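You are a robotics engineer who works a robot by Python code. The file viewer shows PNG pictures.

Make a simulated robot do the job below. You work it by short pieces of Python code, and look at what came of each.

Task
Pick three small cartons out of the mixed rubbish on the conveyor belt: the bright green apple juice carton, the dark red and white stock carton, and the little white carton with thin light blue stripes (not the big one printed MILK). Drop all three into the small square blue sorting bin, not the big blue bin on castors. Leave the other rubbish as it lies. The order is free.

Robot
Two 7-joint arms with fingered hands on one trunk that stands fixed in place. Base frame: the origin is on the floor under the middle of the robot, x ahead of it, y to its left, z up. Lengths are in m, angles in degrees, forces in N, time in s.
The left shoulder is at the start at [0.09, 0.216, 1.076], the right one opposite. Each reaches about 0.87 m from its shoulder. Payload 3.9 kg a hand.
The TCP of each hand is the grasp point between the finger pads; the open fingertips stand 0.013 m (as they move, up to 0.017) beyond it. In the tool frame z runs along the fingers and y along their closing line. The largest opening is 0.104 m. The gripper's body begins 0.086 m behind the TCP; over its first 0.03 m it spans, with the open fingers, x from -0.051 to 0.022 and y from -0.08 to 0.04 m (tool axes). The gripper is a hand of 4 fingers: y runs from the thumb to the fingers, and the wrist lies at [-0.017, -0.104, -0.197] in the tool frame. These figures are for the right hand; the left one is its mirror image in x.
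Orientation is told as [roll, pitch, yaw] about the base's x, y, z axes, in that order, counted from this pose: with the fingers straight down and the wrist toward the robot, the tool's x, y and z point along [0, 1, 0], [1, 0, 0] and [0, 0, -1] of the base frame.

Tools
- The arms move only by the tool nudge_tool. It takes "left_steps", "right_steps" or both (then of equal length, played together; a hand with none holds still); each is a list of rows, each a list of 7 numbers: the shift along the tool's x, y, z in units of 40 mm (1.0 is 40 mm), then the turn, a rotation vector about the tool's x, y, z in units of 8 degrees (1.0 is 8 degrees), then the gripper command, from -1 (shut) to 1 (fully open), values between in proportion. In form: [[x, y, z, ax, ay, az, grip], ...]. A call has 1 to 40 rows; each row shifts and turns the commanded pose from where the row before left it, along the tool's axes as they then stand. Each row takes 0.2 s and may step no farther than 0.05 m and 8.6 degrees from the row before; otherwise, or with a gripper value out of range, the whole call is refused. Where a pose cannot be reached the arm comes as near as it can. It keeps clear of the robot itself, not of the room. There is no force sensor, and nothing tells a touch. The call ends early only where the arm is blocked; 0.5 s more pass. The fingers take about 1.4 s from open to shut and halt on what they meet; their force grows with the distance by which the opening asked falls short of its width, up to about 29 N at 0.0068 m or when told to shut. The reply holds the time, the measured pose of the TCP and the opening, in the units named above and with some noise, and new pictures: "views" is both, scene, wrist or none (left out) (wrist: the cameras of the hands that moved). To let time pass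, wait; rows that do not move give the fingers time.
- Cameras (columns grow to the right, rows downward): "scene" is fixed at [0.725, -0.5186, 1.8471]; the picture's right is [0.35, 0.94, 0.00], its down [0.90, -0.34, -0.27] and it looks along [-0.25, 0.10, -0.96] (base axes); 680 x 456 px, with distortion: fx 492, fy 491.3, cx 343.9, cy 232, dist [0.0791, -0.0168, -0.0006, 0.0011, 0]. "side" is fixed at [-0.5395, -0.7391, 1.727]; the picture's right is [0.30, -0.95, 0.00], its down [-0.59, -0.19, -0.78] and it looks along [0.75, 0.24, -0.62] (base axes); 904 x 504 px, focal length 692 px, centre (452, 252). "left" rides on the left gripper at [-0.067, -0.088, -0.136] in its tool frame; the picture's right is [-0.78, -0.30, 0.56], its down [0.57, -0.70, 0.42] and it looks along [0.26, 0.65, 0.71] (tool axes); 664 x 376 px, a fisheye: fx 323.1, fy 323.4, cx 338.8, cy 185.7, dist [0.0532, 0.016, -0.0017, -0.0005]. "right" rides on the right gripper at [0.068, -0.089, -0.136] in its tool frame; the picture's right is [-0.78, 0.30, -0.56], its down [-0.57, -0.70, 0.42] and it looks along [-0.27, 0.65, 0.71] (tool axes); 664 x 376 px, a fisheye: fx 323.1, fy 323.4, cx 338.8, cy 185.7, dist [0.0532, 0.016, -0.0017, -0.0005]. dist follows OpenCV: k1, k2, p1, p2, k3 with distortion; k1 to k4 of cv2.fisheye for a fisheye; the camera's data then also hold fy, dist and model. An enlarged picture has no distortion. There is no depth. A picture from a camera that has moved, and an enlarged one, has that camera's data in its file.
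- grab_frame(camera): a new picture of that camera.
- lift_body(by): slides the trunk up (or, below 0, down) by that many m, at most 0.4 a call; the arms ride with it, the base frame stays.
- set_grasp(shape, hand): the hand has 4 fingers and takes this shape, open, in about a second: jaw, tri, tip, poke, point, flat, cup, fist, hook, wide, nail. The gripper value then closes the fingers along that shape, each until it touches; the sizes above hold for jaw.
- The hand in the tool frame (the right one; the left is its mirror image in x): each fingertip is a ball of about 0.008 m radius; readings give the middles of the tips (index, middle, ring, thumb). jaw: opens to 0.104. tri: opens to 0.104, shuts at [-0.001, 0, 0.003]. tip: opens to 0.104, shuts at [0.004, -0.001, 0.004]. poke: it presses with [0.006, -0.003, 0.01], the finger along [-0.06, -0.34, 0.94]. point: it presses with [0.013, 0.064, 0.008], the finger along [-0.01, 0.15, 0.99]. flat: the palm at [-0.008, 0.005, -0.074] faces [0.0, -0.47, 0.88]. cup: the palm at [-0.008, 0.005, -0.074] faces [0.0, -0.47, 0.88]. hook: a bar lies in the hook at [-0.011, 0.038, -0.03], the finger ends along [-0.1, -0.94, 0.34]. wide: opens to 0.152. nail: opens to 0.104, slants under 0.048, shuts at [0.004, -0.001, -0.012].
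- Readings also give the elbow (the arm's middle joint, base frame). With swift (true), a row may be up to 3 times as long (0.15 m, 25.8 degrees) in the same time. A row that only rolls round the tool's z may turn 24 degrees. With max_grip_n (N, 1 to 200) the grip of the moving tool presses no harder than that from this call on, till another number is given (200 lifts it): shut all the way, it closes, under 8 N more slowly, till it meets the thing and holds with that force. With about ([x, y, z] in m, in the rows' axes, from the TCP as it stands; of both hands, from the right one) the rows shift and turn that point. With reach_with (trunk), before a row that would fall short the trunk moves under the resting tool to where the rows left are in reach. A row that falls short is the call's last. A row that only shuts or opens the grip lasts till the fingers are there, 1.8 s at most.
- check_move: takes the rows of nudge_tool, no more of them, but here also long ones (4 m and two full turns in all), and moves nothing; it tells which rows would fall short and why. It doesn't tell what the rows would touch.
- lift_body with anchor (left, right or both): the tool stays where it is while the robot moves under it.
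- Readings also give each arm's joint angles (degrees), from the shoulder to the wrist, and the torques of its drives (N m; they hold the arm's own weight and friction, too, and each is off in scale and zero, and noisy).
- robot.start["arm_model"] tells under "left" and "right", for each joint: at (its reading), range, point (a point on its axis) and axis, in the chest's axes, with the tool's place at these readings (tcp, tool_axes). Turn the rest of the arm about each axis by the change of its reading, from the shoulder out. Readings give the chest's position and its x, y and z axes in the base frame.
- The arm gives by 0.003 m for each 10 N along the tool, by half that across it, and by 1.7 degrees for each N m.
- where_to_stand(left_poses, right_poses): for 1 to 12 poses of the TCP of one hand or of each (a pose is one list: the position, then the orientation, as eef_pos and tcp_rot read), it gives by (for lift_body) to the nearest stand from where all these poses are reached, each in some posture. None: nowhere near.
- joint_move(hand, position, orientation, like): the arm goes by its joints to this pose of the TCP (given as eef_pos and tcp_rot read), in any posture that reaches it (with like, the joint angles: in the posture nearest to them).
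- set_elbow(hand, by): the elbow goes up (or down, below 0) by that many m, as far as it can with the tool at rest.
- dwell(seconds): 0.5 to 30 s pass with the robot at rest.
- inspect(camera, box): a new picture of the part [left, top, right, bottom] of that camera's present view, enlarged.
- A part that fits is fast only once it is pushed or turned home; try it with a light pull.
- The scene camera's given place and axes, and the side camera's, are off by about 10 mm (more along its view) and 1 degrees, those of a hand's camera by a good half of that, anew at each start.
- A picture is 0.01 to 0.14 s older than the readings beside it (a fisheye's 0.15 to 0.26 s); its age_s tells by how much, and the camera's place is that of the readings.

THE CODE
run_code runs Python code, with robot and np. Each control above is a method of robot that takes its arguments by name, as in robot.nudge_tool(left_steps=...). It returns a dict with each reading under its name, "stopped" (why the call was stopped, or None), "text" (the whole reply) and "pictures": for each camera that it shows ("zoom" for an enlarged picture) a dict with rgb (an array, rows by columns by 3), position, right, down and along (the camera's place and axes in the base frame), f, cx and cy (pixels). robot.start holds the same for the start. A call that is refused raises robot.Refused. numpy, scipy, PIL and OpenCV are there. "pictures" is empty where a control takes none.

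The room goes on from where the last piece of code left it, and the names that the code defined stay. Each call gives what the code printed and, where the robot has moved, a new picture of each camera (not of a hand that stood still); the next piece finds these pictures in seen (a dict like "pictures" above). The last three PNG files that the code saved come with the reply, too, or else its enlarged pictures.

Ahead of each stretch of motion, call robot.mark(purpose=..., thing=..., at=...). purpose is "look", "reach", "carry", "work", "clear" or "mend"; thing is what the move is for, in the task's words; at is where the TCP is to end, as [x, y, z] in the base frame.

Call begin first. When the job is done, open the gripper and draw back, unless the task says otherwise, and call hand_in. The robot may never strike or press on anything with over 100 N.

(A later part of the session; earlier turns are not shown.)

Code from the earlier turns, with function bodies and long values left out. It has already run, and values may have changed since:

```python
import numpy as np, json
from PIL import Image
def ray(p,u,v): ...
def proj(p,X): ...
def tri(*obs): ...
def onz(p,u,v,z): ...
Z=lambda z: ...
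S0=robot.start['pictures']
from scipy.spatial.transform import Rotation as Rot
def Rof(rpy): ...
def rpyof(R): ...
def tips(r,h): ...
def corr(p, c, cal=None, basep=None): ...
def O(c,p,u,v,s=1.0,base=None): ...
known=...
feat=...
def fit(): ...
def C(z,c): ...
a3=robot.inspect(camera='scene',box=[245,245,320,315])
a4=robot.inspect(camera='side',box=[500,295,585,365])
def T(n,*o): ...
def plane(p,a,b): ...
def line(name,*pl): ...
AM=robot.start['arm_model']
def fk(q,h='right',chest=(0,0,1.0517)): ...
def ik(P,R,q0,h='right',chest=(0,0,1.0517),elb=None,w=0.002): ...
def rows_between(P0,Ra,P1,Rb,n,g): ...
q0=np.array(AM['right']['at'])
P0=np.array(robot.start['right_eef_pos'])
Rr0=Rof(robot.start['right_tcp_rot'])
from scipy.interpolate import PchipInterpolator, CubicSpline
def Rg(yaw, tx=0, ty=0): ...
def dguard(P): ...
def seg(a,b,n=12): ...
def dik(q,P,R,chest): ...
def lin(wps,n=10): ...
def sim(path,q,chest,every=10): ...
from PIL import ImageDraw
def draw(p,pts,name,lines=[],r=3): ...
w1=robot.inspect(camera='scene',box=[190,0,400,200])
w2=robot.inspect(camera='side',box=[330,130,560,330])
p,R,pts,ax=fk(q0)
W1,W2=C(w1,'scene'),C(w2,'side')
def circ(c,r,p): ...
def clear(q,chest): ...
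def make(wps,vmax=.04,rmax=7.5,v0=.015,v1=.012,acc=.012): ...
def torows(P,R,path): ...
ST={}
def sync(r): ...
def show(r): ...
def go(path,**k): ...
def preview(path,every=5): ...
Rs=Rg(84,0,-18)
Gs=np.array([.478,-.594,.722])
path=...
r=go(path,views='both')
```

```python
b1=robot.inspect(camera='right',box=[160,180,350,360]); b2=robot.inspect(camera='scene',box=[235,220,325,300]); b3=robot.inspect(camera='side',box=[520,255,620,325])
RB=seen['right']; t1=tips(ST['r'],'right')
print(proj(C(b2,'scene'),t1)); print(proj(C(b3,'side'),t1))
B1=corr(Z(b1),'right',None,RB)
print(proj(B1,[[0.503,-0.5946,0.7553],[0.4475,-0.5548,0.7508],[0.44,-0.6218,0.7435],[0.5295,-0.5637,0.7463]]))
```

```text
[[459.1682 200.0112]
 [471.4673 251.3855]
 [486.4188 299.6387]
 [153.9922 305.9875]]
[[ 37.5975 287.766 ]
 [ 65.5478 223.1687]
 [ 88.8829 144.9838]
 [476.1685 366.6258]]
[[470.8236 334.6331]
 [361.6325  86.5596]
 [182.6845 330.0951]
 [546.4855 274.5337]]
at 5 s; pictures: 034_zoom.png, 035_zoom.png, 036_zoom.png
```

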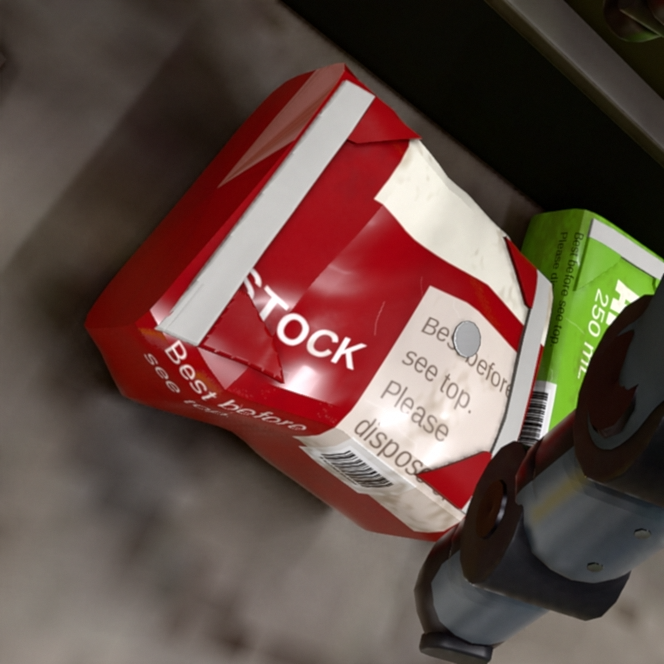

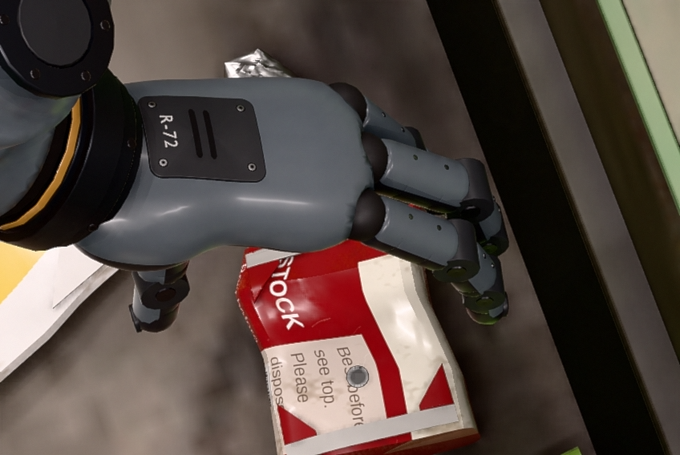

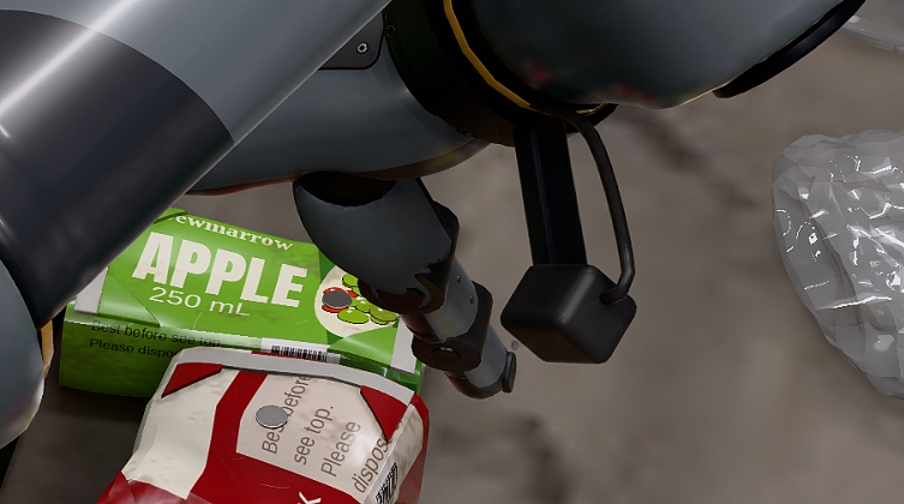

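```python
known+=[(t1[3],O('scene',Z(b2),154,311,4)),(t1[2],O('scene',Z(b2),486,301,4)),(t1[3],O('side',Z(b3),482,372,5))]
feat['stock dot'].append(O('right',Z(b1),467,339,2,RB))
feat['stock nl']=[O('scene',Z(a3),401,82,2),O('side',Z(a4),286,242,3),O('right',Z(b1),360,89,3,RB)]
feat['stock nr']=[O('scene',Z(a3),217,134,2),O('side',Z(a4),518,331,3),O('right',Z(b1),178,333,3,RB)]
import io,contextlib
buf=io.StringIO()
with contextlib.redirect_stdout(buf): fit()
print('\n'.join(l for l in buf.getvalue().split('\n') if not l.startswith((' [','[['))))
B1=corr(Z(b1),'right',None,RB); A4=C(a4,'side'); A3=C(a3,'scene')
T('near right bottom',(B1,87,325),(A4,497,430))
T('near left top',(B1,343,64),(A4,256,262),(A3,415,70))
for u,v in[(122,395),(230,428),(372,531)]: print(onz(B1,u,v,.697),onz(B1,u,v,.71))
path=make([(ST['P'],ST['R'],1),(Gs,Rs,1)],vmax=.03); print(len(path)); preview(path)
```

```text
known side [1.8265 0.5991]
known side [-1.1161  0.7581]
known side [-0.2491  0.8024]
known side [ 1.4359 -3.2698]
known side [-0.0802  2.9304]
known side [ 1.481  -0.7523]
known side [-2.1787 -2.1524]
known side [0.1167 0.9676]
known scene [-2.8931  1.3704]
known scene [-0.9712  0.2675]
known scene [ 3.5722 -0.395 ]
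known scene [-0.9831 -0.1349]
known scene [-0.156  -3.5471]
known scene [ 0.485  -0.1683]
known side [-4.268 -2.92 ]
apple dot scene [ 0.451  -0.1042] [ 0.5881 -0.5982  0.729 ]
apple dot side [0.2292 0.0535] [ 0.5881 -0.5982  0.729 ]
apple dot right [0.1735 0.1379] [ 0.5881 -0.5982  0.729 ]
stock dot scene [0.0096 0.1523] [ 0.5028 -0.5945  0.7563]
stock dot side [0.5006 0.36  ] [ 0.5028 -0.5945  0.7563]
stock dot right [ 0.3453 -0.5133] [ 0.5028 -0.5945  0.7563]
stripe dot scene [-0.2023  0.0897] [ 0.3491 -0.8961  0.7401]
stripe dot side [-0.2505  0.0314] [ 0.3491 -0.8961  0.7401]
custard 1L scene [1.0488 0.746 ] [ 0.3781 -0.7651  0.7149]
custard 1L side [0.0124 0.0691] [ 0.3781 -0.7651  0.7149]
custard 1L right [0.4388 0.6469] [ 0.3781 -0.7651  0.7149]
brown corner scene [ 0.5775 -0.2532] [ 0.3039 -0.9184  0.7019]
brown corner side [ 0.6799 -0.0866] [ 0.3039 -0.9184  0.7019]
custard corner scene [-0.1386  0.2539] [ 0.4963 -0.8424  0.7009]
custard corner side [-1.14    0.3706] [ 0.4963 -0.8424  0.7009]
custard corner right [0.3213 0.1517] [ 0.4963 -0.8424  0.7009]
custard corner2 scene [ 0.2189 -0.0611] [ 0.4096 -0.6619  0.7054]
custard corner2 side [-0.0233  0.1542] [ 0.4096 -0.6619  0.7054]
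custard corner2 right [ 0.2657 -0.0428] [ 0.4096 -0.6619  0.7054]
apple c2 scene [-4.6521 -1.5741] [ 0.6093 -0.5223  0.7318]
apple c2 side [ 3.4933 -1.1282] [ 0.6093 -0.5223  0.7318]
apple c2 right [-6.0587 -4.1532] [ 0.6093 -0.5223  0.7318]
bin FL scene [-0.4291  0.5135] [0.8305 0.0986 0.5976]
bin FL side [-1.6879 -0.9094] [0.8305 0.0986 0.5976]
bin FL left [0.3551 0.2802] [0.8305 0.0986 0.5976]
stock nl scene [-0.2314  0.2643] [ 0.4475 -0.5544  0.7523]
stock nl side [-0.5478 -0.6019] [ 0.4475 -0.5544  0.7523]
stock nl right [-0.564  -0.1632] [ 0.4475 -0.5544  0.7523]
stock nr scene [-0.4286 -0.047 ] [ 0.4398 -0.6212  0.7448]
stock nr side [-1.021  0.574] [ 0.4398 -0.6212  0.7448]
stock nr right [0.5735 0.4682] [ 0.4398 -0.6212  0.7448]
scene [-0.0081  0.0007 -0.0019] [-0.1027 -0.2231  0.4533]
side [-0.0005 -0.0028  0.0102] [ 0.1054 -0.337   0.3537]
right [ 0.0081 -0.0064 -0.0091] [-0.0127  0.2855 -0.373 ]
left [ 0.0002  0.0002 -0.0003] [-0.0266  0.033  -0.0032]

near right bottom [ 0.4347 -0.6198  0.7104] [0.0002 0.0002]
near left top [ 0.4434 -0.548   0.7461] [0.0001 0.0004 0.0005]
[ 0.4554 -0.6276  0.697 ] [ 0.45   -0.6298  0.71  ]
[ 0.4854 -0.6243  0.697 ] [ 0.4784 -0.6266  0.71  ]
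[ 0.5403 -0.6328  0.697 ] [ 0.5305 -0.6347  0.71  ]
5
[ 0.478 -0.594  0.722] [  20.   56.    2.   44.   92.  -87. -126.] err 0.000 elb [ 0.181 -0.456  1.014] min clr [0.056 0.051 0.111 0.048 0.179]
at 5 s; pictures: none, as the robot has not moved
```

```python
Gs=np.array([.480,-.592,.725])
robot.mark(purpose='reach',thing='dark red and white stock carton',at=Gs.tolist())
path=make([(ST['P'],ST['R'],1),(Gs,Rs,1)],vmax=.03)
path.append((Gs,Rs,-1))
r=go(path,views='both',max_grip_n=14); print(r['right_fingertips']); print(tips(r,'right'))
```

```text
t 7.9 stopped None P [0.48, -0.5936, 0.728] [-18.1, 0.0, 84.1] w 0.0785 
 q [19.3, 56.0, 3.3, 45.3, 92.0, -87.8, -125.4] elb [0.1779, -0.4569, 1.0143] chest [0.0006, 0.0001, 1.1514] clr [0.056 0.052 0.111 0.048 0.179]
 err [ 0.     -0.0016  0.003 ] [-0.0104 -0.0995  0.1   ]
[[0.011, 0.0458, 0.0043], [-0.0119, 0.0461, 0.004], [-0.0331, 0.0454, 0.0003], [0.001, -0.0496, 0.0032]]
[[ 0.4756 -0.5471  0.7205]
 [ 0.4972 -0.549   0.7279]
 [ 0.5161 -0.5517  0.738 ]
 [ 0.4749 -0.6429  0.7246]]
at 8 s; pictures: scene, right, side
```

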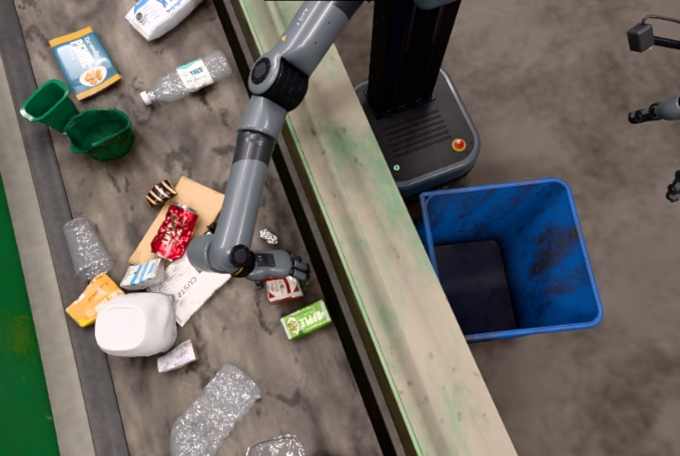

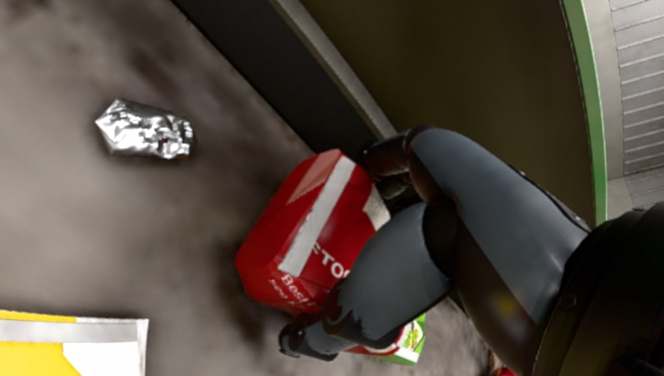

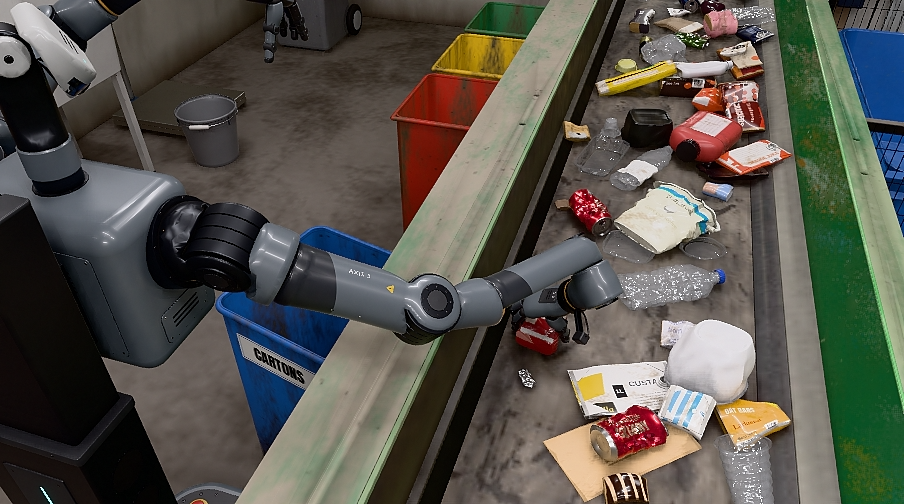

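```python
def carry_stock(D,Rd,Rm):
    P=ST['P']
    return make([(P,ST['R'],-1),(P+[0,-.004,.12],Rs,-1),([.49,-.565,.965],Rg(72,0,-15),-1),([.52,-.44,1.0],Rg(58,0,-12),-1),([.56,-.26,.995],Rm,-1),([D[0],-.14,.93],Rd,-1),(D,Rd,-1)],vmax=.045)
for D,Rd,Rm in[([.59,-.08,.80],Rg(20),Rg(35,0,-5)),([.59,-.06,.76],Rg(20),Rg(35,0,-5)),([.59,-.06,.78],Rg(0),Rg(25,0,-5)),([.6,-.06,.78],Rg(20,-15),Rg(35,0,-5))]:
    path=carry_stock(np.array(D),Rd,Rm); print(D,len(path)); preview(path,6)
print(Rg(20,-15)[:,2])
```

```text
[0.59, -0.08, 0.8] 22
[ 0.487 -0.575  0.951] [  7.  71.  19.  78. 103. -94. -88.] err 0.000 elb [ 0.122 -0.498  1.073] min clr [0.06  0.061 0.113 0.043 0.181]
[ 0.544 -0.332  0.998] [ 14.  75.   0. 118.  85. -71. -14.] err 0.000 elb [ 0.14  -0.499  1.091] min clr [0.123 0.131 0.158 0.061 0.197]
[ 0.59  -0.114  0.894] [ 38.  50. -43. 115.  40. -72.  41.] err 0.000 elb [ 0.256 -0.41   1.018] min clr [0.06  0.068 0.131 0.067 0.204]
[ 0.59 -0.08  0.8 ] [ 34.  42. -52. 106.  28. -63.  44.] err 0.000 elb [ 0.251 -0.38   0.979] min clr [0.021 0.014 0.129 0.124 0.228]
[0.59, -0.06, 0.76] 23
[ 0.487 -0.574  0.951] [  7.  71.  19.  78. 103. -94. -88.] err 0.000 elb [ 0.122 -0.499  1.074] min clr [0.06  0.061 0.113 0.043 0.181]
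[ 0.544 -0.332  0.998] [ 14.  75.   0. 119.  84. -71. -14.] err 0.000 elb [ 0.141 -0.499  1.091] min clr [0.123 0.131 0.158 0.061 0.197]
[ 0.59  -0.11   0.893] [ 38.  49. -44. 115.  39. -72.  41.] err 0.000 elb [ 0.258 -0.408  1.017] min clr [0.059 0.067 0.133 0.067 0.205]
[ 0.59 -0.06  0.76] [ 34.  37. -56. 100.  23. -60.  46.] err 0.000 elb [ 0.252 -0.361  0.964] min clr [ 0.006 -0.008  0.135  0.133  0.234]
[0.59, -0.06, 0.78] 24
[ 0.487 -0.576  0.948] [  8.  71.  19.  78. 102. -94. -89.] err 0.000 elb [ 0.122 -0.498  1.073] min clr [0.06  0.061 0.113 0.042 0.181]
[ 0.541 -0.343  0.999] [ 11.  76.   2. 119.  83. -70. -12.] err 0.000 elb [ 0.132 -0.501  1.092] min clr [0.123 0.131 0.158 0.059 0.197]
[ 0.59  -0.149  0.938] [ 41.  53. -42. 119.  37. -84.  59.] err 0.000 elb [ 0.261 -0.418  1.036] min clr [0.078 0.086 0.144 0.073 0.204]
[ 0.59 -0.06  0.78] [ 38.  36. -60. 101.  16. -73.  70.] err 0.000 elb [ 0.269 -0.351  0.973] min clr [0.015 0.006 0.144 0.124 0.262]
[0.6, -0.06, 0.78] 23
[ 0.487 -0.576  0.949] [  7.  71.  19.  78. 102. -94. -89.] err 0.000 elb [ 0.122 -0.498  1.073] min clr [0.06  0.061 0.113 0.042 0.181]
[ 0.542 -0.336  0.998] [ 14.  75.   1. 118.  86. -72. -15.] err 0.000 elb [ 0.14  -0.499  1.091] min clr [0.123 0.131 0.158 0.06  0.197]
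[ 0.6   -0.119  0.907] [ 27.  50. -38. 120.  24. -60.  42.] err 0.000 elb [ 0.215 -0.419  0.988] min clr [0.03  0.038 0.118 0.057 0.202]
[ 0.6  -0.06  0.78] [ 23.  35. -49. 103.   4. -49.  48.] err 0.000 elb [ 0.206 -0.362  0.932] min clr [-0.026 -0.039  0.12   0.124  0.212]
[ 0.2432  0.0885 -0.9659]
at 8 s; pictures: none, as the robot has not moved
```

```python
def withelbow(q,ch,dz):
    p,R,pts,_=fk(q,'right',ch); return ik(p,R,q,'right',ch,elb=pts[3][2]+dz,w=.0005)[0]
for D,Rd,Rm in[([.56,-.08,.82],Rg(0,10),Rg(25,0,-5)),([.54,-.09,.80],Rg(-10,10),Rg(20,0,-5)),([.56,-.08,.80],Rg(20,15),Rg(35,0,-5)),([.58,-.08,.80],Rg(30,20),Rg(40,5,-5))]:
    path=carry_stock(np.array(D),Rd,Rm); print(D,len(path)); preview(path,30)
print('elbow up')
qe=withelbow(ST['q'],ST['ch'],.035); print(qe,fk(qe,'right',ST['ch'])[2][3])
for D,Rd,Rm in[([.58,-.08,.78],Rg(20,10),Rg(35,0,-5))]:
    path=carry_stock(np.array(D),Rd,Rm); sim([(a,b) for a,b,_ in path],qe,ST['ch'],6)
```

```text
[0.56, -0.08, 0.82] 23
[ 0.56 -0.08  0.82] [ 41.  42. -56. 109.  33. -83.  66.] err 0.000 elb [ 0.276 -0.372  0.999] min clr [0.041 0.041 0.113 0.043 0.181]
[0.54, -0.09, 0.8] 24
[ 0.54 -0.09  0.8 ] [ 38.  42. -58. 112.  28. -86.  78.] err 0.000 elb [ 0.264 -0.378  0.99 ] min clr [0.032 0.027 0.113 0.042 0.181]
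[0.56, -0.08, 0.8] 22
[ 0.56 -0.08  0.8 ] [ 42.  42. -55. 104.  43. -76.  43.] err 0.000 elb [ 0.281 -0.371  1.004] min clr [0.046 0.042 0.113 0.043 0.181]
[0.58, -0.08, 0.8] 22
[ 0.58 -0.08  0.8 ] [ 48.  38. -56.  95.  53. -76.  28.] err 0.000 elb [ 0.305 -0.35   1.017] min clr [0.059 0.058 0.113 0.043 0.181]
elbow up
[  22.3578   65.6143  -20.908    43.9291  114.9584  -79.8015 -127.97  ] [ 0.18   -0.4738  1.0484]
[ 0.488 -0.572  0.955] [  7.  96.  -8.  76. 134. -76. -97.] err 0.000 elb [ 0.11  -0.51   1.181] min clr [0.102 0.102 0.113 0.043 0.181]
[ 0.547 -0.323  0.998] [-24. 134.  16. 112. 141. -27. -34.] err 0.000 elb [ 0.145 -0.431  1.338] min clr [0.214 0.267 0.157 0.063 0.197]
[ 0.58  -0.107  0.879] [-66. 147.  56. 107.  79. -32.  61.] err 0.110 elb [ 0.245 -0.396  1.289] min clr [0.247 0.2   0.132 0.065 0.205]
[ 0.58 -0.08  0.78] [-66. 147.  45. 105.  50. -21.  91.] err 0.217 elb [ 0.244 -0.4    1.285] min clr [0.247 0.136 0.098 0.031 0.193]
at 8 s; pictures: none, as the robot has not moved
```

```python
D=np.array([.585,-.07,.77]); Rd=Rg(30,20)
path=carry_stock(D,Rd,Rg(42,6,-5)); preview(path,6)
ck=robot.check_move(right_steps=torows(ST['P'],ST['R'],path))['text']; print(ck)
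if ck.startswith('every row'):
    robot.mark(purpose='carry',thing='dark red and white stock carton',at=D.tolist())
    r=go(path,views='both')
```

```text
[ 0.487 -0.576  0.948] [  8.  71.  19.  77. 102. -94. -89.] err 0.000 elb [ 0.122 -0.498  1.073] min clr [0.06  0.061 0.113 0.042 0.181]
[ 0.543 -0.338  0.998] [ 16.  76.  -1. 116.  87. -73. -19.] err 0.000 elb [ 0.147 -0.499  1.094] min clr [0.123 0.131 0.159 0.059 0.197]
[ 0.585 -0.117  0.901] [ 52.  46. -47. 102.  62. -86.  26.] err 0.000 elb [ 0.308 -0.378  1.056] min clr [0.098 0.106 0.148 0.079 0.21 ]
[ 0.585 -0.07   0.77 ] [ 48.  35. -58.  90.  51. -73.  28.] err 0.000 elb [ 0.306 -0.336  1.007] min clr [0.049 0.044 0.148 0.118 0.244]
every row is in reach
right fingertips at the last pose, as now bent (base frame): [[0.617, -0.039, 0.75], [0.628, -0.058, 0.75], [0.639, -0.077, 0.754], [0.545, -0.092, 0.783]]
t 13.0 stopped None P [0.5865, -0.0695, 0.7688] [0.2, 19.9, 29.9] w 0.0003 
 q [46.4, 33.5, -55.4, 88.9, 49.2, -74.4, 26.3] elb [0.3009, -0.333, 0.9996] chest [0.0006, 0.0002, 1.1511] clr [0.041 0.038 0.153 0.146 0.244]
 err [ 0.0015  0.0005 -0.0012] [ 0.2128  0.0072 -0.1682]
at 13 s; pictures: scene, right, side
```

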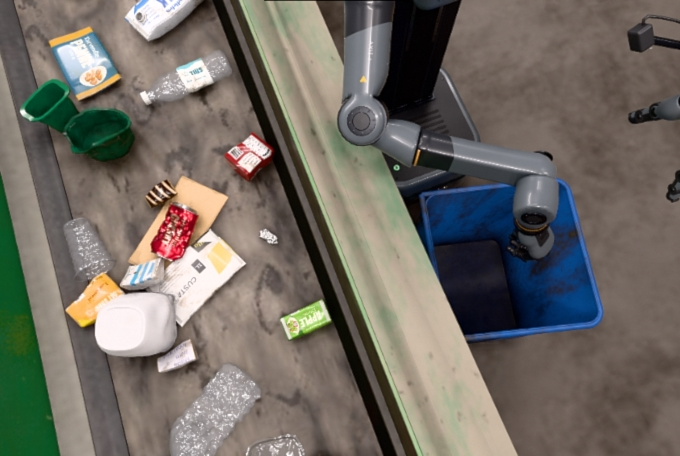

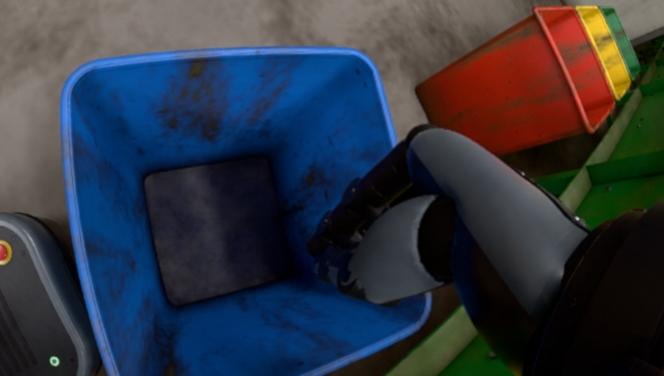

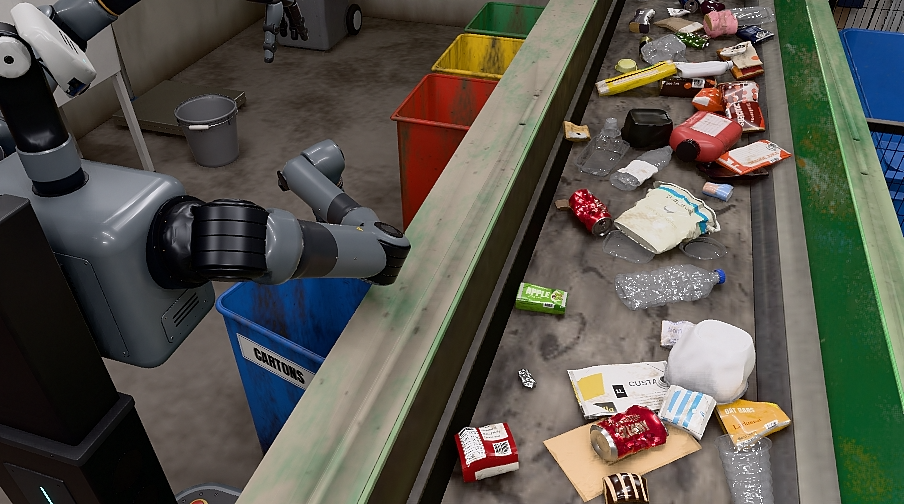

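```python
c1=robot.inspect(camera='scene',box=[210,120,290,195]); c2=robot.inspect(camera='side',box=[440,410,535,495])
def diffimg(cam,name):
    a=np.array(S0[cam]['rgb']).astype(float); b=np.array(robot.grab_frame(camera=cam)['pictures'][cam]['rgb']).astype(float)
    d=np.clip(np.abs(a-b).max(2)*3,0,255).astype(np.uint8); return d
d1=diffimg('scene','');d2=diffimg('side','')
im=np.zeros((504,680+904),np.uint8); im[:456,:680]=d1; im[:,680:]=d2
Image.fromarray(im).save('diff.png'); Image.fromarray(np.array(Z(c1)['rgb'])).save('c1.png'); Image.fromarray(np.array(Z(c2)['rgb'])).save('c2.png')
```

```text
at 13 s; pictures: diff.png, c1.png, c2.png
```

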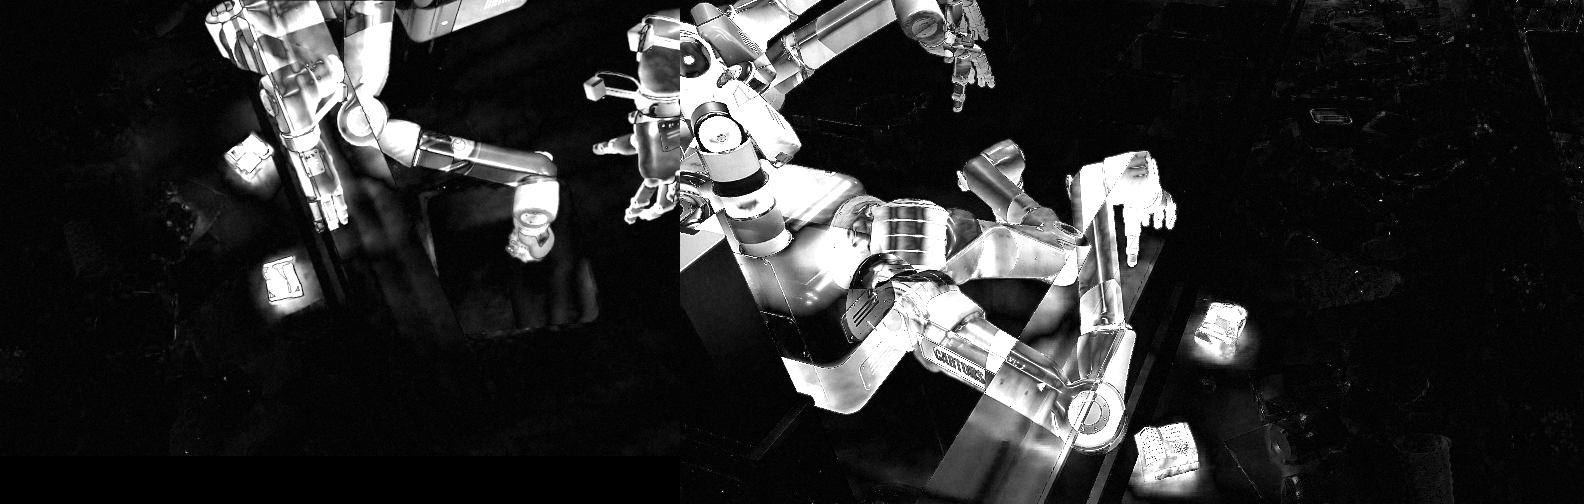

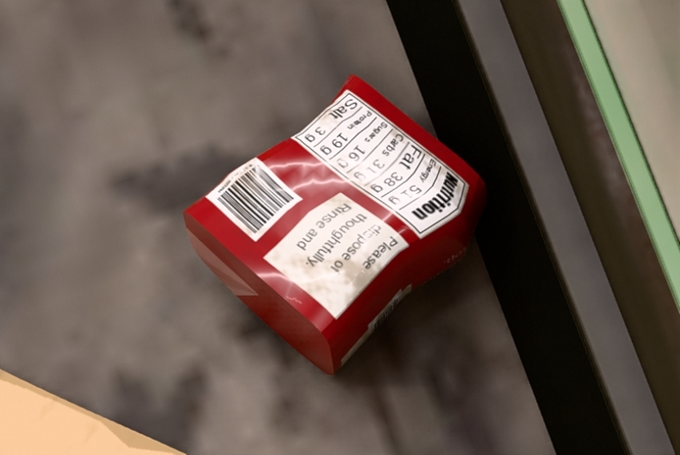

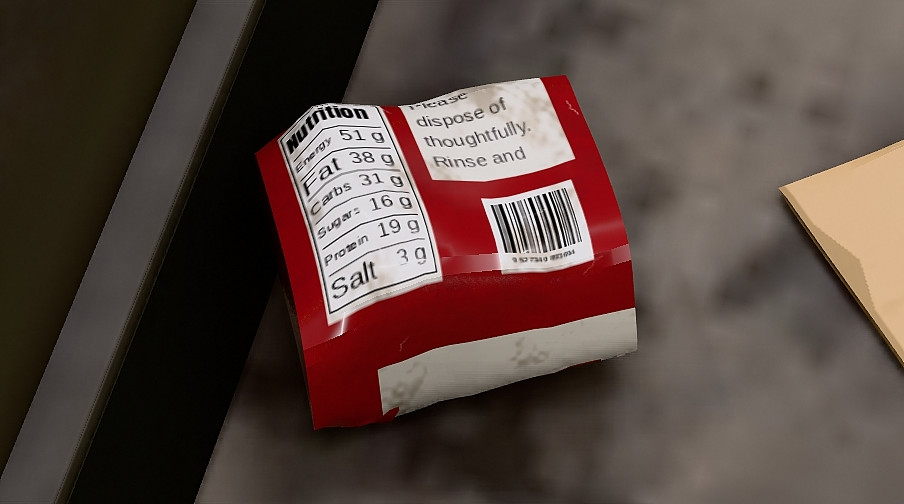

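```python
C1,C2=C(c1,'scene'),C(c2,'side')
T('nutr salt corner',(C1,348,91),(C2,329,324))
T('nutr 3g corner',(C1,292,138),(C2,442,281))
T('nutr far inner',(C1,421,238),(C2,381,108))
T('nutr far outer',(C1,468,186),(C2,279,139))
T('please corner near',(C1,264,257),(C2,575,159))
T('please corner far',(C1,336,320),(C2,541,78))
T('barcode a',(C1,255,241),(C2,571,180))
T('barcode b',(C1,302,198),(C2,482,199))
T('corner near L top',(C1,352,75),(C2,303,349))
T('corner near R top',(C1,184,213),(C2,631,258))
T('corner far R top',(C1,327,337),(C2,565,75))
T('corner far L top',(C1,485,183),(C2,256,153))
for n,p,u,v in[('nearL bottom',C2,314,429),('nearR bottom',C2,637,350),('near mid',C2,480,388),('farR bottom',C1,333,374),('farL bottom',C1,468,252),('far mid',C1,412,291),('nearR low',C1,192,247)]: print(n,[onz(p,u,v,z) for z in(.70,.71,.72)])
```

```text
nutr salt corner [ 0.1189 -0.5446  0.7464] [0. 0.]
nutr 3g corner [ 0.1355 -0.572   0.7555] [0.0002 0.0002]
nutr far inner [ 0.1919 -0.5379  0.7484] [0.0005 0.0005]
nutr far outer [ 0.1753 -0.5126  0.7447] [0.0001 0.0001]
please corner near [ 0.1828 -0.5978  0.7599] [0.0002 0.0002]
please corner far [ 0.2142 -0.5801  0.7509] [0.0002 0.0002]
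barcode a [ 0.1752 -0.5988  0.7604] [0. 0.]
barcode b [ 0.1631 -0.576   0.7581] [0.0001 0.0001]
corner near L top [ 0.1111 -0.5402  0.7437] [0.0006 0.0006]
corner near R top [ 0.1542 -0.6211  0.7616] [0.0001 0.0001]
corner far R top [ 0.2189 -0.586   0.7488] [0.0005 0.0005]
corner far L top [ 0.1734 -0.506   0.7381] [0.0002 0.0002]
nearL bottom [array([ 0.1155, -0.5415,  0.7   ]), array([ 0.1091, -0.5434,  0.71  ]), array([ 0.1028, -0.5453,  0.72  ])]
nearR bottom [array([ 0.168 , -0.6227,  0.7   ]), array([ 0.1612, -0.6238,  0.71  ]), array([ 0.1544, -0.6249,  0.72  ])]
near mid [array([ 0.1424, -0.5828,  0.7   ]), array([ 0.1358, -0.5843,  0.71  ]), array([ 0.1292, -0.5858,  0.72  ])]
farR bottom [array([ 0.2128, -0.5909,  0.7   ]), array([ 0.2172, -0.5903,  0.71  ]), array([ 0.2217, -0.5897,  0.72  ])]
farL bottom [array([ 0.1815, -0.5217,  0.7   ]), array([ 0.1862, -0.5218,  0.71  ]), array([ 0.1909, -0.5218,  0.72  ])]
far mid [array([ 0.1896, -0.549 ,  0.7   ]), array([ 0.1943, -0.5488,  0.71  ]), array([ 0.1989, -0.5486,  0.72  ])]
nearR low [array([ 0.1378, -0.6281,  0.7   ]), array([ 0.1429, -0.6272,  0.71  ]), array([ 0.148 , -0.6263,  0.72  ])]
at 13 s; pictures: none, as the robot has not moved
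```

```python
def to_stock(G,Rg_):
    return make([(ST['P'],ST['R'],-1),([.575,-.13,.92],Rg(28,16),-.6),([.52,-.28,.975],Rg(25,5),0),([.36,-.50,.975],Rg(25,0),.7),([.20,-.575,.92],Rg_,1),(G+[0,-.003,.10],Rg_,1),(G,Rg_,1)],vmax=.045)
G2=np.array([.166,-.568,.719])
for Rx in(Rg(28.5),Rg(28.5,0,-8),Rg(28.5,8,0),Rg(28.5,0,8)):
    print(Rx[:,2]); path=to_stock(G2,Rx); preview(path,6)
Ga=np.array([.588,-.575,.717]);Ra=Rg(3,0,8)
path=make([(ST['P'],ST['R'],-1),([.585,-.13,.92],Rg(26,16),-.6),([.585,-.28,.975],Rg(18,8,3),0),([.587,-.47,.975],Rg(8,2,6),.6),([.588,-.575,.89],Ra,.65),(Ga,Ra,.65)],vmax=.045); preview(path,6)
```

```text
[ 0.  0. -1.]
[ 0.558 -0.185  0.953] [ 40.  59. -31. 118.  64. -85.  27.] err 0.000 elb [ 0.249 -0.44   1.058] min clr [0.047 0.047 0.137 0.063 0.23 ]
[ 0.436 -0.421  0.975] [-24.  68.  35. 128.  85. -74.  -6.] err 0.000 elb [ 0.016 -0.495  1.065] min clr [0.109 0.117 0.134 0.057 0.193]
[ 0.223 -0.57   0.937] [-44.  41.  66. 119.  98. -93. -47.] err 0.000 elb [-0.11  -0.414  1.017] min clr [0.059 0.067 0.134 0.051 0.171]
[ 0.166 -0.568  0.734] [-43.  25.  48. 107.  84. -82. -73.] err 0.000 elb [-0.122 -0.347  0.964] min clr [0.006 0.002 0.082 0.043 0.055]
[ 0.166 -0.568  0.719] [-42.  25.  47. 106.  83. -81. -74.] err 0.000 elb [-0.118 -0.346  0.96 ] min clr [ 0.002 -0.006  0.082  0.042  0.055]
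[ 0.0664 -0.1223 -0.9903]
[ 0.558 -0.185  0.953] [ 40.  59. -31. 118.  64. -85.  27.] err 0.000 elb [ 0.249 -0.44   1.058] min clr [0.047 0.047 0.137 0.063 0.23 ]
[ 0.436 -0.421  0.975] [-24.  68.  35. 128.  85. -74.  -6.] err 0.000 elb [ 0.016 -0.496  1.065] min clr [0.109 0.117 0.134 0.057 0.193]
[ 0.223 -0.57   0.937] [-45.  37.  66. 125.  94. -89. -51.] err 0.000 elb [-0.122 -0.397  1.009] min clr [0.051 0.059 0.134 0.051 0.156]
[ 0.166 -0.568  0.734] [-45.  20.  49. 113.  80. -77. -77.] err 0.000 elb [-0.132 -0.32   0.958] min clr [ 0.    -0.004  0.069  0.043  0.038]
[ 0.166 -0.568  0.719] [-44.  19.  48. 111.  79. -76. -79.] err 0.000 elb [-0.128 -0.319  0.954] min clr [-0.004 -0.011  0.068  0.042  0.038]
[-0.1223 -0.0664 -0.9903]
[ 0.558 -0.185  0.953] [ 40.  59. -31. 118.  64. -85.  27.] err 0.000 elb [ 0.249 -0.44   1.058] min clr [0.047 0.047 0.137 0.063 0.23 ]
[ 0.436 -0.421  0.975] [-24.  68.  35. 128.  85. -74.  -6.] err 0.000 elb [ 0.016 -0.495  1.065] min clr [0.109 0.117 0.134 0.057 0.193]
[ 0.223 -0.57   0.937] [-45.  45.  64. 121.  94. -94. -44.] err 0.000 elb [-0.108 -0.425  1.032] min clr [0.074 0.082 0.134 0.048 0.177]
[ 0.166 -0.568  0.734] [-46.  29.  44. 111.  78. -79. -66.] err 0.000 elb [-0.128 -0.359  0.98 ] min clr [0.022 0.014 0.075 0.044 0.045]
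[ 0.166 -0.568  0.719] [-45.  29.  42. 109.  77. -78. -67.] err 0.000 elb [-0.125 -0.358  0.975] min clr [0.017 0.006 0.075 0.043 0.045]
[-0.0664  0.1223 -0.9903]
[ 0.558 -0.185  0.953] [ 40.  59. -31. 118.  64. -85.  27.] err 0.000 elb [ 0.249 -0.44   1.058] min clr [0.047 0.047 0.137 0.063 0.23 ]
[ 0.436 -0.421  0.975] [-24.  68.  35. 128.  85. -74.  -6.] err 0.000 elb [ 0.016 -0.495  1.065] min clr [0.109 0.117 0.134 0.057 0.193]
[ 0.223 -0.57   0.937] [-42.  45.  65. 114. 102. -97. -45.] err 0.000 elb [-0.098 -0.429  1.024] min clr [0.066 0.074 0.134 0.052 0.185]
[ 0.166 -0.568  0.734] [-41.  31.  47. 101.  88. -86. -69.] err 0.000 elb [-0.108 -0.372  0.971] min clr [0.013 0.006 0.096 0.041 0.073]
[ 0.166 -0.568  0.719] [-40.  30.  46.  99.  87. -85. -70.] err 0.000 elb [-0.105 -0.371  0.966] min clr [ 0.008 -0.002  0.095  0.041  0.073]
[ 0.585 -0.177  0.949] [ 45.  54. -34. 110.  63. -86.  28.] err 0.000 elb [ 0.273 -0.42   1.058] min clr [0.046 0.047 0.139 0.068 0.237]
[ 0.587 -0.432  0.975] [ 19.  74.  -5. 100.  78. -71.   9.] err 0.000 elb [ 0.158 -0.494  1.088] min clr [0.107 0.115 0.133 0.049 0.202]
[ 0.588 -0.575  0.815] [ 18.  63.  -7.  67.  80. -57. -17.] err 0.000 elb [ 0.169 -0.472  1.035] min clr [0.077 0.082 0.091 0.052 0.063]
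[ 0.588 -0.575  0.717] [ 24.  53. -11.  50.  80. -51. -30.] err 0.000 elb [ 0.2   -0.441  1.006] min clr [0.048 0.028 0.089 0.077 0.034]
at 13 s; pictures: none, as the robot has not moved
```

```python
def pv(wps,q,ch,every=8,vmax=.045):
    path=make(wps,vmax=vmax); return sim([(a,b) for a,b,_ in path],q,ch,every)
Rs2=Rg(28.5); 
for up in(.10,.14):
    print('=== up',up)
    ch=ST['ch']+[0,0,up]; q=ST['q']; P=ST['P']+[0,0,up]
    q=pv([(P,ST['R'],-1),([.54,-.19,.965],Rg(27,12),-.5),([.37,-.48,.98],Rg(27,3),.5),([.20,-.575,.92],Rs2,1),(G2+[0,-.003,.10],Rs2,1),(G2,Rs2,1)],q,ch)
    print('carry')
    q=pv([(G2,Rs2,-1),(G2+[0,-.01,.12],Rs2,-1),([.22,-.57,.96],Rs2,-1),([.38,-.46,1.0],Rg(28,3),-1),([.54,-.24,.99],Rg(29,12),-1),([.58,-.11,.90],Rd,-1),(D,Rd,-1)],q,ch)
    print('to apple')
    q=pv([(D,Rd,1),([.585,-.13,.92],Rg(26,16),1),([.585,-.28,.98],Rg(18,8,3),1),([.587,-.47,.99],Rg(8,2,6),.6),([.588,-.575,.97],Ra,.65)],q,ch)
    ch=ST['ch']; q=pv([([.588,-.575,.97-up],Ra,1),(Ga,Ra,1)],q,ch)
    print('carry')
    q=pv([(Ga,Ra,-1),(Ga+[0,-.005,.12],Ra,-1),([.588,-.56,.96],Ra,-1),([.587,-.44,.99],Rg(10,4,5),-1),([.585,-.26,.99],Rg(22,12,2),-1),([.585,-.12,.91],Rd,-1),(D,Rd,-1)],q,ch)
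    print('to stripe')
    Rt=Rg(-106,0,15); Gt=np.array([.357,-.886,.729])
    q=pv([(D,Rd,1),([.58,-.13,.92],Rg(22,16),1),([.56,-.28,.98],Rg(5,8),1),([.50,-.55,.98],Rg(-40,0,5),1),([.39,-.82,.93],Rg(-95,0,12),1),(Gt+[0,0,.1],Rt,1),(Gt,Rt,1)],q,ch)
print(Rt[:,2])
```

```text
=== up 0.1
[ 0.473 -0.333  0.976] [ -7.  89.  -7. 128.  75. -51.  12.] err 0.000 elb [ 0.086 -0.513  1.24 ] min clr [0.143 0.14  0.135 0.051 0.202]
[ 0.223 -0.57   0.938] [-60.  49.  50. 114. 104. -67. -59.] err 0.000 elb [-0.139 -0.424  1.183] min clr [0.225 0.223 0.139 0.051 0.172]
[ 0.166 -0.568  0.719] [-44.  39.  27.  89.  97. -58. -85.] err 0.000 elb [-0.109 -0.397  1.095] min clr [0.137 0.079 0.082 0.042 0.055]
carry
[ 0.27  -0.546  0.982] [-60.  55.  53. 120. 104. -65. -48.] err 0.000 elb [-0.123 -0.444  1.203] min clr [0.147 0.094 0.085 0.045 0.057]
[ 0.513 -0.294  0.994] [-46. 138.  26. 119. 106. -21.  14.] err 0.000 elb [ 0.188 -0.426  1.415] min clr [0.253 0.258 0.157 0.07  0.211]
[ 0.585 -0.075  0.807] [-66. 147.  44. 100.  73. -16.  63.] err 0.319 elb [ 0.244 -0.4    1.384] min clr [0.347 0.243 0.156 0.071 0.233]
[ 0.585 -0.07   0.77 ] [ 29. -20.  28.  69. 164.  75. 140.] err 0.000 elb [ 0.219 -0.124  1.018] min clr [0.095 0.104 0.152 0.14  0.243]
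to apple
[ 0.585 -0.263  0.978] [ 43. -20.  55. 104. 164. 102. 121.] err 0.000 elb [ 0.264 -0.124  1.049] min clr [0.101 0.115 0.136 0.053 0.219]
[ 0.588 -0.561  0.974] [ 56.  19.  91.  69. 164.  93. 107.] err 0.000 elb [ 0.327 -0.304  1.118] min clr [0.107 0.142 0.143 0.058 0.203]
[ 0.588 -0.575  0.97 ] [ 56.  22.  92.  65. 164.  91. 107.] err 0.000 elb [ 0.324 -0.318  1.122] min clr [0.124 0.161 0.174 0.098 0.203]
[ 0.588 -0.575  0.717] [ 48.  26. 105.  40. 164.  70.  99.] err 0.000 elb [ 0.29  -0.349  0.995] min clr [-0.002 -0.01   0.089  0.077  0.034]
carry
[ 0.587 -0.491  0.985] [ 65.  11.  83.  87. 156. 108. 110.] err 0.000 elb [ 0.354 -0.251  1.047] min clr [ 0.    -0.     0.091  0.073  0.037]
[ 0.585 -0.148  0.939] [ 49. -23.  39.  99. 152. 113. 127.] err 0.000 elb [ 0.276 -0.096  0.977] min clr [0.052 0.104 0.149 0.062 0.217]
[ 0.585 -0.07   0.77 ] [ 31. -23.  25.  83. 161.  90. 140.] err 0.000 elb [ 0.223 -0.107  0.928] min clr [0.084 0.104 0.151 0.1   0.244]
to stripe
[ 0.562 -0.27   0.98 ] [ 42. -11.  41. 114. 164. 115. 139.] err 0.001 elb [ 0.277 -0.161  0.947] min clr [0.034 0.078 0.141 0.056 0.223]
[ 0.483 -0.602  0.978] [ 45.  11.  75. 108. 159.  96. 155.] err 0.000 elb [ 0.296 -0.277  0.965] min clr [-0.025  0.017  0.139  0.059  0.202]
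[ 0.364 -0.873  0.872] [ 78.  54. 135.  65.  97.  32. 172.] err 0.002 elb [ 0.301 -0.418  1.158] min clr [-0.016  0.021  0.184  0.117  0.206]
[ 0.357 -0.886  0.729] [ 44.  57. 147.  30.  91.  27. 172.] err 0.022 elb [ 0.213 -0.46   1.052] min clr [0.047 0.086 0.25  0.324 0.278]
=== up 0.14
[ 0.466 -0.346  0.976] [ -7.  92. -14. 126.  72. -42.  12.] err 0.000 elb [ 0.086 -0.513  1.289] min clr [0.182 0.176 0.135 0.05  0.202]
[ 0.218 -0.572  0.934] [-63.  54.  43. 110. 108. -58. -65.] err 0.000 elb [-0.133 -0.436  1.244] min clr [0.286 0.241 0.139 0.05  0.169]
[ 0.166 -0.568  0.719] [-41.  43.  18.  80. 104. -53. -91.] err 0.000 elb [-0.088 -0.414  1.134] min clr [0.176 0.096 0.082 0.042 0.055]
carry
[ 0.27  -0.546  0.982] [-65.  61.  47. 117. 108. -55. -53.] err 0.000 elb [-0.115 -0.455  1.272] min clr [0.188 0.11  0.085 0.045 0.057]
[ 0.513 -0.294  0.994] [-57. 139.  30. 117.  94. -17.  22.] err 0.000 elb [ 0.204 -0.429  1.435] min clr [0.324 0.254 0.157 0.07  0.211]
[ 0.585 -0.075  0.807] [-66. -23. 147. 144. 164.  -1.  70.] err 1.155 elb [-0.17  -0.074  1.183] min clr [0.301 0.211 0.113 0.024 0.21 ]
[ 0.585 -0.07   0.77 ] [ 89. -23. 147.  70. 113.  36.  98.] err 0.055 elb [ 0.322 -0.059  1.231] min clr [0.34  0.108 0.104 0.09  0.204]
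to apple
[ 0.585 -0.263  0.978] [110. -17. 145. 107. 125.  65.  79.] err 0.000 elb [ 0.332 -0.054  1.331] min clr [0.353 0.118 0.095 0.047 0.201]
[ 0.588 -0.561  0.974] [ 85.  28. 136.  72. 122.  72.  81.] err 0.000 elb [ 0.368 -0.301  1.287] min clr [0.285 0.217 0.143 0.058 0.203]
[ 0.588 -0.575  0.97 ] [ 83.  30. 137.  68. 122.  72.  82.] err 0.000 elb [ 0.363 -0.316  1.28 ] min clr [0.277 0.228 0.174 0.098 0.203]
[ 0.588 -0.575  0.717] [ 66.  33. 146.  48. 126.  62.  82.] err 0.000 elb [ 0.329 -0.35   1.064] min clr [0.065 0.024 0.089 0.077 0.034]
carry
[ 0.587 -0.491  0.985] [105.  16. 124.  93. 112.  82.  85.] err 0.000 elb [ 0.375 -0.215  1.237] min clr [0.079 0.038 0.091 0.073 0.037]
[ 0.585 -0.148  0.939] [131. -23. 147. 105.  98.  67.  97.] err 0.020 elb [ 0.278 -0.007  1.258] min clr [0.257 0.219 0.149 0.062 0.217]
[ 0.585 -0.07   0.77 ] [115. -23. 147.  96. 113.  51.  98.] err 0.146 elb [ 0.309 -0.025  1.2  ] min clr [0.264 0.116 0.071 0.046 0.178]
to stripe
[ 0.562 -0.27   0.98 ] [132. -18. 144. 121. 109.  63.  94.] err 0.000 elb [ 0.284 -0.023  1.279] min clr [0.269 0.136 0.084 0.045 0.19 ]
[ 0.483 -0.602  0.978] [113.  18. 129. 113. 118.  49. 108.] err 0.000 elb [ 0.362 -0.21   1.279] min clr [0.266 0.194 0.139 0.059 0.202]
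[ 0.364 -0.873  0.872] [ 80.  56. 138.  65.  92.  29. 172.] err 0.002 elb [ 0.297 -0.423  1.172] min clr [0.169 0.193 0.184 0.117 0.206]
[ 0.357 -0.886  0.729] [ 44.  57. 147.  30.  91.  27. 172.] err 0.022 elb [ 0.213 -0.46   1.052] min clr [0.047 0.086 0.25  0.324 0.278]
[ 0.2488 -0.0713 -0.9659]
at 13 s; pictures: none, as the robot has not moved
```

```python
import time
RG=np.array(AM['right']['range'])
def run(path,q,ch):
    mc=np.ones(5); mj=1e9; j2=0; me=0
    for P,R,_ in path:
        q,e=dik(q,P,R,ch); mc=np.minimum(mc,clear(q,ch)); mj=min(mj,(q-RG[:,0]).min(),(RG[:,1]-q).min()); j2=max(j2,q[1]); me=max(me,e)
    return q,mc,mj,j2,me
t0=time.time()
for up in(.03,.05,.07,.10):
  for mid,pre in(([.37,-.48,.98],[.20,-.575,.92]),([.47,-.50,.98],[.24,-.62,.93])):
    for tl in(0,8):
        Rs2=Rg(28.5,tl*.5,tl)
        ch=ST['ch']+[0,0,up]; q=ST['q']; P=ST['P']+[0,0,up]
        p1=make([(P,ST['R'],-1),([.58,-.13,.92],Rg(29,17),-.6),([.56,-.27,.978],Rg(28,12),-.2),(mid,Rg(28,5),.5),(pre,Rs2,1),(G2+[0,-.003,.10],Rs2,1),(G2,Rs2,1)],vmax=.045)
        q1,mc,mj,j2,me=run(p1,q,ch)
        p2=make([(G2,Rs2,-1),(G2+[0,-.006,.11],Rs2,-1),(np.array(pre)+[0,0,.02],Rs2,-1),(np.array(mid)+[0,0,.015],Rg(28,5),-1),([.56,-.27,.99],Rg(29,12),-1),([.58,-.12,.92],Rd,-1),(D,Rd,-1)],vmax=.045)
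        q2,mc2,mj2,j22,me2=run(p2,q1,ch)
        print(up,mid,tl,'|',np.round(mc[:2],3),round(mj),round(j2),'|',np.round(mc2[:2],3),round(mj2),round(j22),round(me2,3),np.round(q2))
print(time.time()-t0)
```

```text
0.03 [0.37, -0.48, 0.98] 0 | [0.044 0.023] 15 84 | [0.051 0.035] 14 100 0.0 [ 49.  35. -63.  87.  52. -68.  29.]
0.03 [0.37, -0.48, 0.98] 8 | [0.056 0.033] 16 83 | [0.063 0.045] 15 99 0.0 [ 49.  35. -62.  87.  51. -68.  28.]
0.03 [0.47, -0.5, 0.98] 0 | [0.051 0.028] 14 83 | [0.058 0.04 ] 14 95 0.0 [ 49.  35. -63.  87.  52. -68.  29.]
0.03 [0.47, -0.5, 0.98] 8 | [0.062 0.037] 16 83 | [0.069 0.049] 15 94 0.0 [ 49.  35. -63.  87.  52. -68.  29.]
0.05 [0.37, -0.48, 0.98] 0 | [0.073 0.044] 12 85 | [0.081 0.056] 0 147 0.299 [-66. 147.  46.  99.  77. -18.  60.]
0.05 [0.37, -0.48, 0.98] 8 | [0.085 0.053] 13 85 | [0.093 0.066] 0 147 0.299 [-66. 147.  46.  99.  77. -18.  60.]
0.05 [0.47, -0.5, 0.98] 0 | [0.082 0.05 ] 12 85 | [0.09  0.062] 11 98 0.0 [ 48.  34. -63.  84.  50. -66.  28.]
0.05 [0.47, -0.5, 0.98] 8 | [0.091 0.058] 13 85 | [0.093 0.071] 12 98 0.0 [ 48.  34. -63.  84.  50. -66.  28.]
0.07 [0.37, -0.48, 0.98] 0 | [0.102 0.062] 9 89 | [0.111 0.077] 0 147 0.398 [-66. 147.  38. 109.  72. -15.  61.]
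0.07 [0.37, -0.48, 0.98] 8 | [0.112 0.073] 10 89 | [0.121 0.087] 0 147 0.398 [-66. 147.  38. 109.  72. -15.  61.]
0.07 [0.47, -0.5, 0.98] 0 | [0.11  0.067] 9 87 | [0.104 0.081] 8 99 0.0 [ 47.  32. -64.  81.  49. -64.  27.]
0.07 [0.47, -0.5, 0.98] 8 | [0.116 0.079] 11 87 | [0.104 0.083] 10 98 0.0 [ 47.  32. -64.  81.  49. -64.  27.]
0.1 [0.37, -0.48, 0.98] 0 | [0.139 0.08 ] 5 94 | [0.15  0.095] 0 147 1.064 [ -66.  -23. -147.    2. -164. -115.  172.]
0.1 [0.37, -0.48, 0.98] 8 | [0.144 0.095] 7 93 | [0.159 0.109] 0 147 1.064 [ -66.  -23. -147.    2. -164. -115.  172.]
0.1 [0.47, -0.5, 0.98] 0 | [0.145 0.086] 6 90 | [0.123 0.097] 5 105 0.0 [ 45.  29. -65.  76.  48. -61.  25.]
0.1 [0.47, -0.5, 0.98] 8 | [0.145 0.1  ] 8 90 | [0.123 0.097] 7 105 0.0 [ 45.  29. -65.  76.  48. -61.  25.]
1.2801620960235596
at 13 s; pictures: none, as the robot has not moved
```

```python
Rs2=Rg(28.5,0,6); G2=np.array([.166,-.567,.718])
def W_to_stock(P,R): return [(P,R,-1),([.585,-.125,.915],Rg(29,17),-.6),([.57,-.27,.98],Rg(28,12),-.2),([.50,-.51,.975],Rg(28,5,3),.5),([.30,-.615,.91],Rs2,1),([.18,-.585,.85],Rs2,1),(G2+[0,-.004,.09],Rs2,1)]
def W_stock_bin(P,R): return [(P,R,-1),([.20,-.595,.86],Rs2,-1),([.33,-.615,.925],Rs2,-1),([.50,-.53,.99],Rg(28,5,3),-1),([.57,-.28,.995],Rg(29,12),-1),([.585,-.115,.91],Rd,-1),(D,Rd,-1)]
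def W_to_apple(P,R): return [(P,R,1),([.59,-.125,.915],Rg(26,16),1),([.595,-.27,.98],Rg(18,8,3),.9),([.595,-.48,.98],Rg(8,0,6),.7),([.588,-.575,.89],Ra,.65),(Ga+[0,0,.09],Ra,.65)]
def W_apple_bin(P,R): return [(P,R,-1),([.588,-.58,.88],Ra,-1),([.595,-.49,.99],Rg(8,0,6),-1),([.595,-.27,.995],Rg(20,10,2),-1),([.59,-.115,.91],Rd,-1),(D,Rd,-1)]
Ra=Rg(3,0,8)
def rep(n,path,q,ch):
    q,mc,mj,j2,me=run(path,q,ch); print(n,len(path),'clr',np.round(mc,3),'jm',round(mj),'j2',round(j2),'err',round(me,3),np.round(q)); return q
for up in(.04,.05):
    ch=ST['ch']+[0,0,up]; q=ST['q']
    q=rep('to stock',make(W_to_stock(ST['P']+[0,0,up],ST['R'])+[(G2,Rs2,1)],vmax=.045),q,ch)
    q=rep('stock bin',make([(G2,Rs2,-1)]+W_stock_bin(G2+[0,-.003,.06],Rs2),vmax=.045),q,ch)
    q=rep('to apple',make(W_to_apple(D,Rd)+[(Ga,Ra,1)],vmax=.045),q,ch)
    q=rep('apple bin',make([(Ga,Ra,-1)]+W_apple_bin(Ga+[0,0,.06],Ra),vmax=.045),q,ch)
    q=rep('to stripe',make([(D,Rd,1),([.59,-.125,.915],Rg(22,16),1),([.59,-.27,.98],Rg(8,8),1),([.55,-.55,.98],Rg(-35,0,5),1),([.40,-.82,.94],Rg(-95,0,12),1),(Gt+[0,0,.18],Rt,1)],vmax=.045),q,ch)
    for dn in(.08,.10):
        rep('down',make([(Gt+[0,0,.18-dn],Rt,1),(Gt,Rt,1)]),q,ch-[0,0,dn])
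```

```text
to stock 26 clr [0.086 0.055 0.091 0.04  0.067] jm 11 j2 82 err 0.0 [-47.  40.  34.  94.  97. -69. -76.]
stock bin 28 clr [0.081 0.067 0.091 0.041 0.067] jm 13 j2 88 err 0.0 [ 47.  34. -62.  85.  50. -68.  27.]
to apple 22 clr [0.088 0.059 0.089 0.055 0.034] jm 34 j2 82 err 0.0 [ 31.  51. -21.  36.  92. -46. -41.]
apple bin 22 clr [0.085 0.069 0.089 0.064 0.034] jm 33 j2 83 err 0.0 [ 48.  34. -63.  85.  51. -67.  28.]
to stripe 26 clr [0.092 0.079 0.138 0.058 0.201] jm 30 j2 107 err 0.0 [ -4.  87. -17.  57.  59. -52.  96.]
down 5 clr [0.062 0.066 0.247 0.32  0.313] jm 39 j2 84 err 0.0 [  9.  72. -27.  41.  51. -43.  94.]
down 4 clr [0.057 0.063 0.247 0.32  0.313] jm 44 j2 84 err 0.0 [  6.  76. -24.  46.  52. -46.  96.]
to stock 26 clr [0.096 0.066 0.091 0.04  0.067] jm 10 j2 83 err 0.0 [-47.  41.  32.  93.  98. -67. -77.]
stock bin 28 clr [0.088 0.072 0.091 0.041 0.067] jm 12 j2 88 err 0.0 [ 47.  33. -62.  84.  49. -67.  27.]
to apple 22 clr [0.094 0.062 0.089 0.055 0.034] jm 26 j2 82 err 0.0 [ 35.  49. -21.  28.  93. -46. -46.]
apple bin 22 clr [0.092 0.074 0.089 0.064 0.034] jm 34 j2 83 err 0.0 [ 48.  34. -63.  84.  50. -66.  28.]
to stripe 26 clr [0.099 0.083 0.138 0.058 0.201] jm 30 j2 114 err 0.0 [ -3.  87. -20.  57.  59. -50.  97.]
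down 5 clr [0.067 0.069 0.247 0.32  0.313] jm 36 j2 84 err 0.0 [ 11.  71. -30.  38.  52. -42.  94.]
down 4 clr [0.063 0.068 0.247 0.32  0.313] jm 42 j2 84 err 0.0 [  7.  75. -28.  44.  52. -44.  96.]
at 13 s; pictures: none, as the robot has not moved
```

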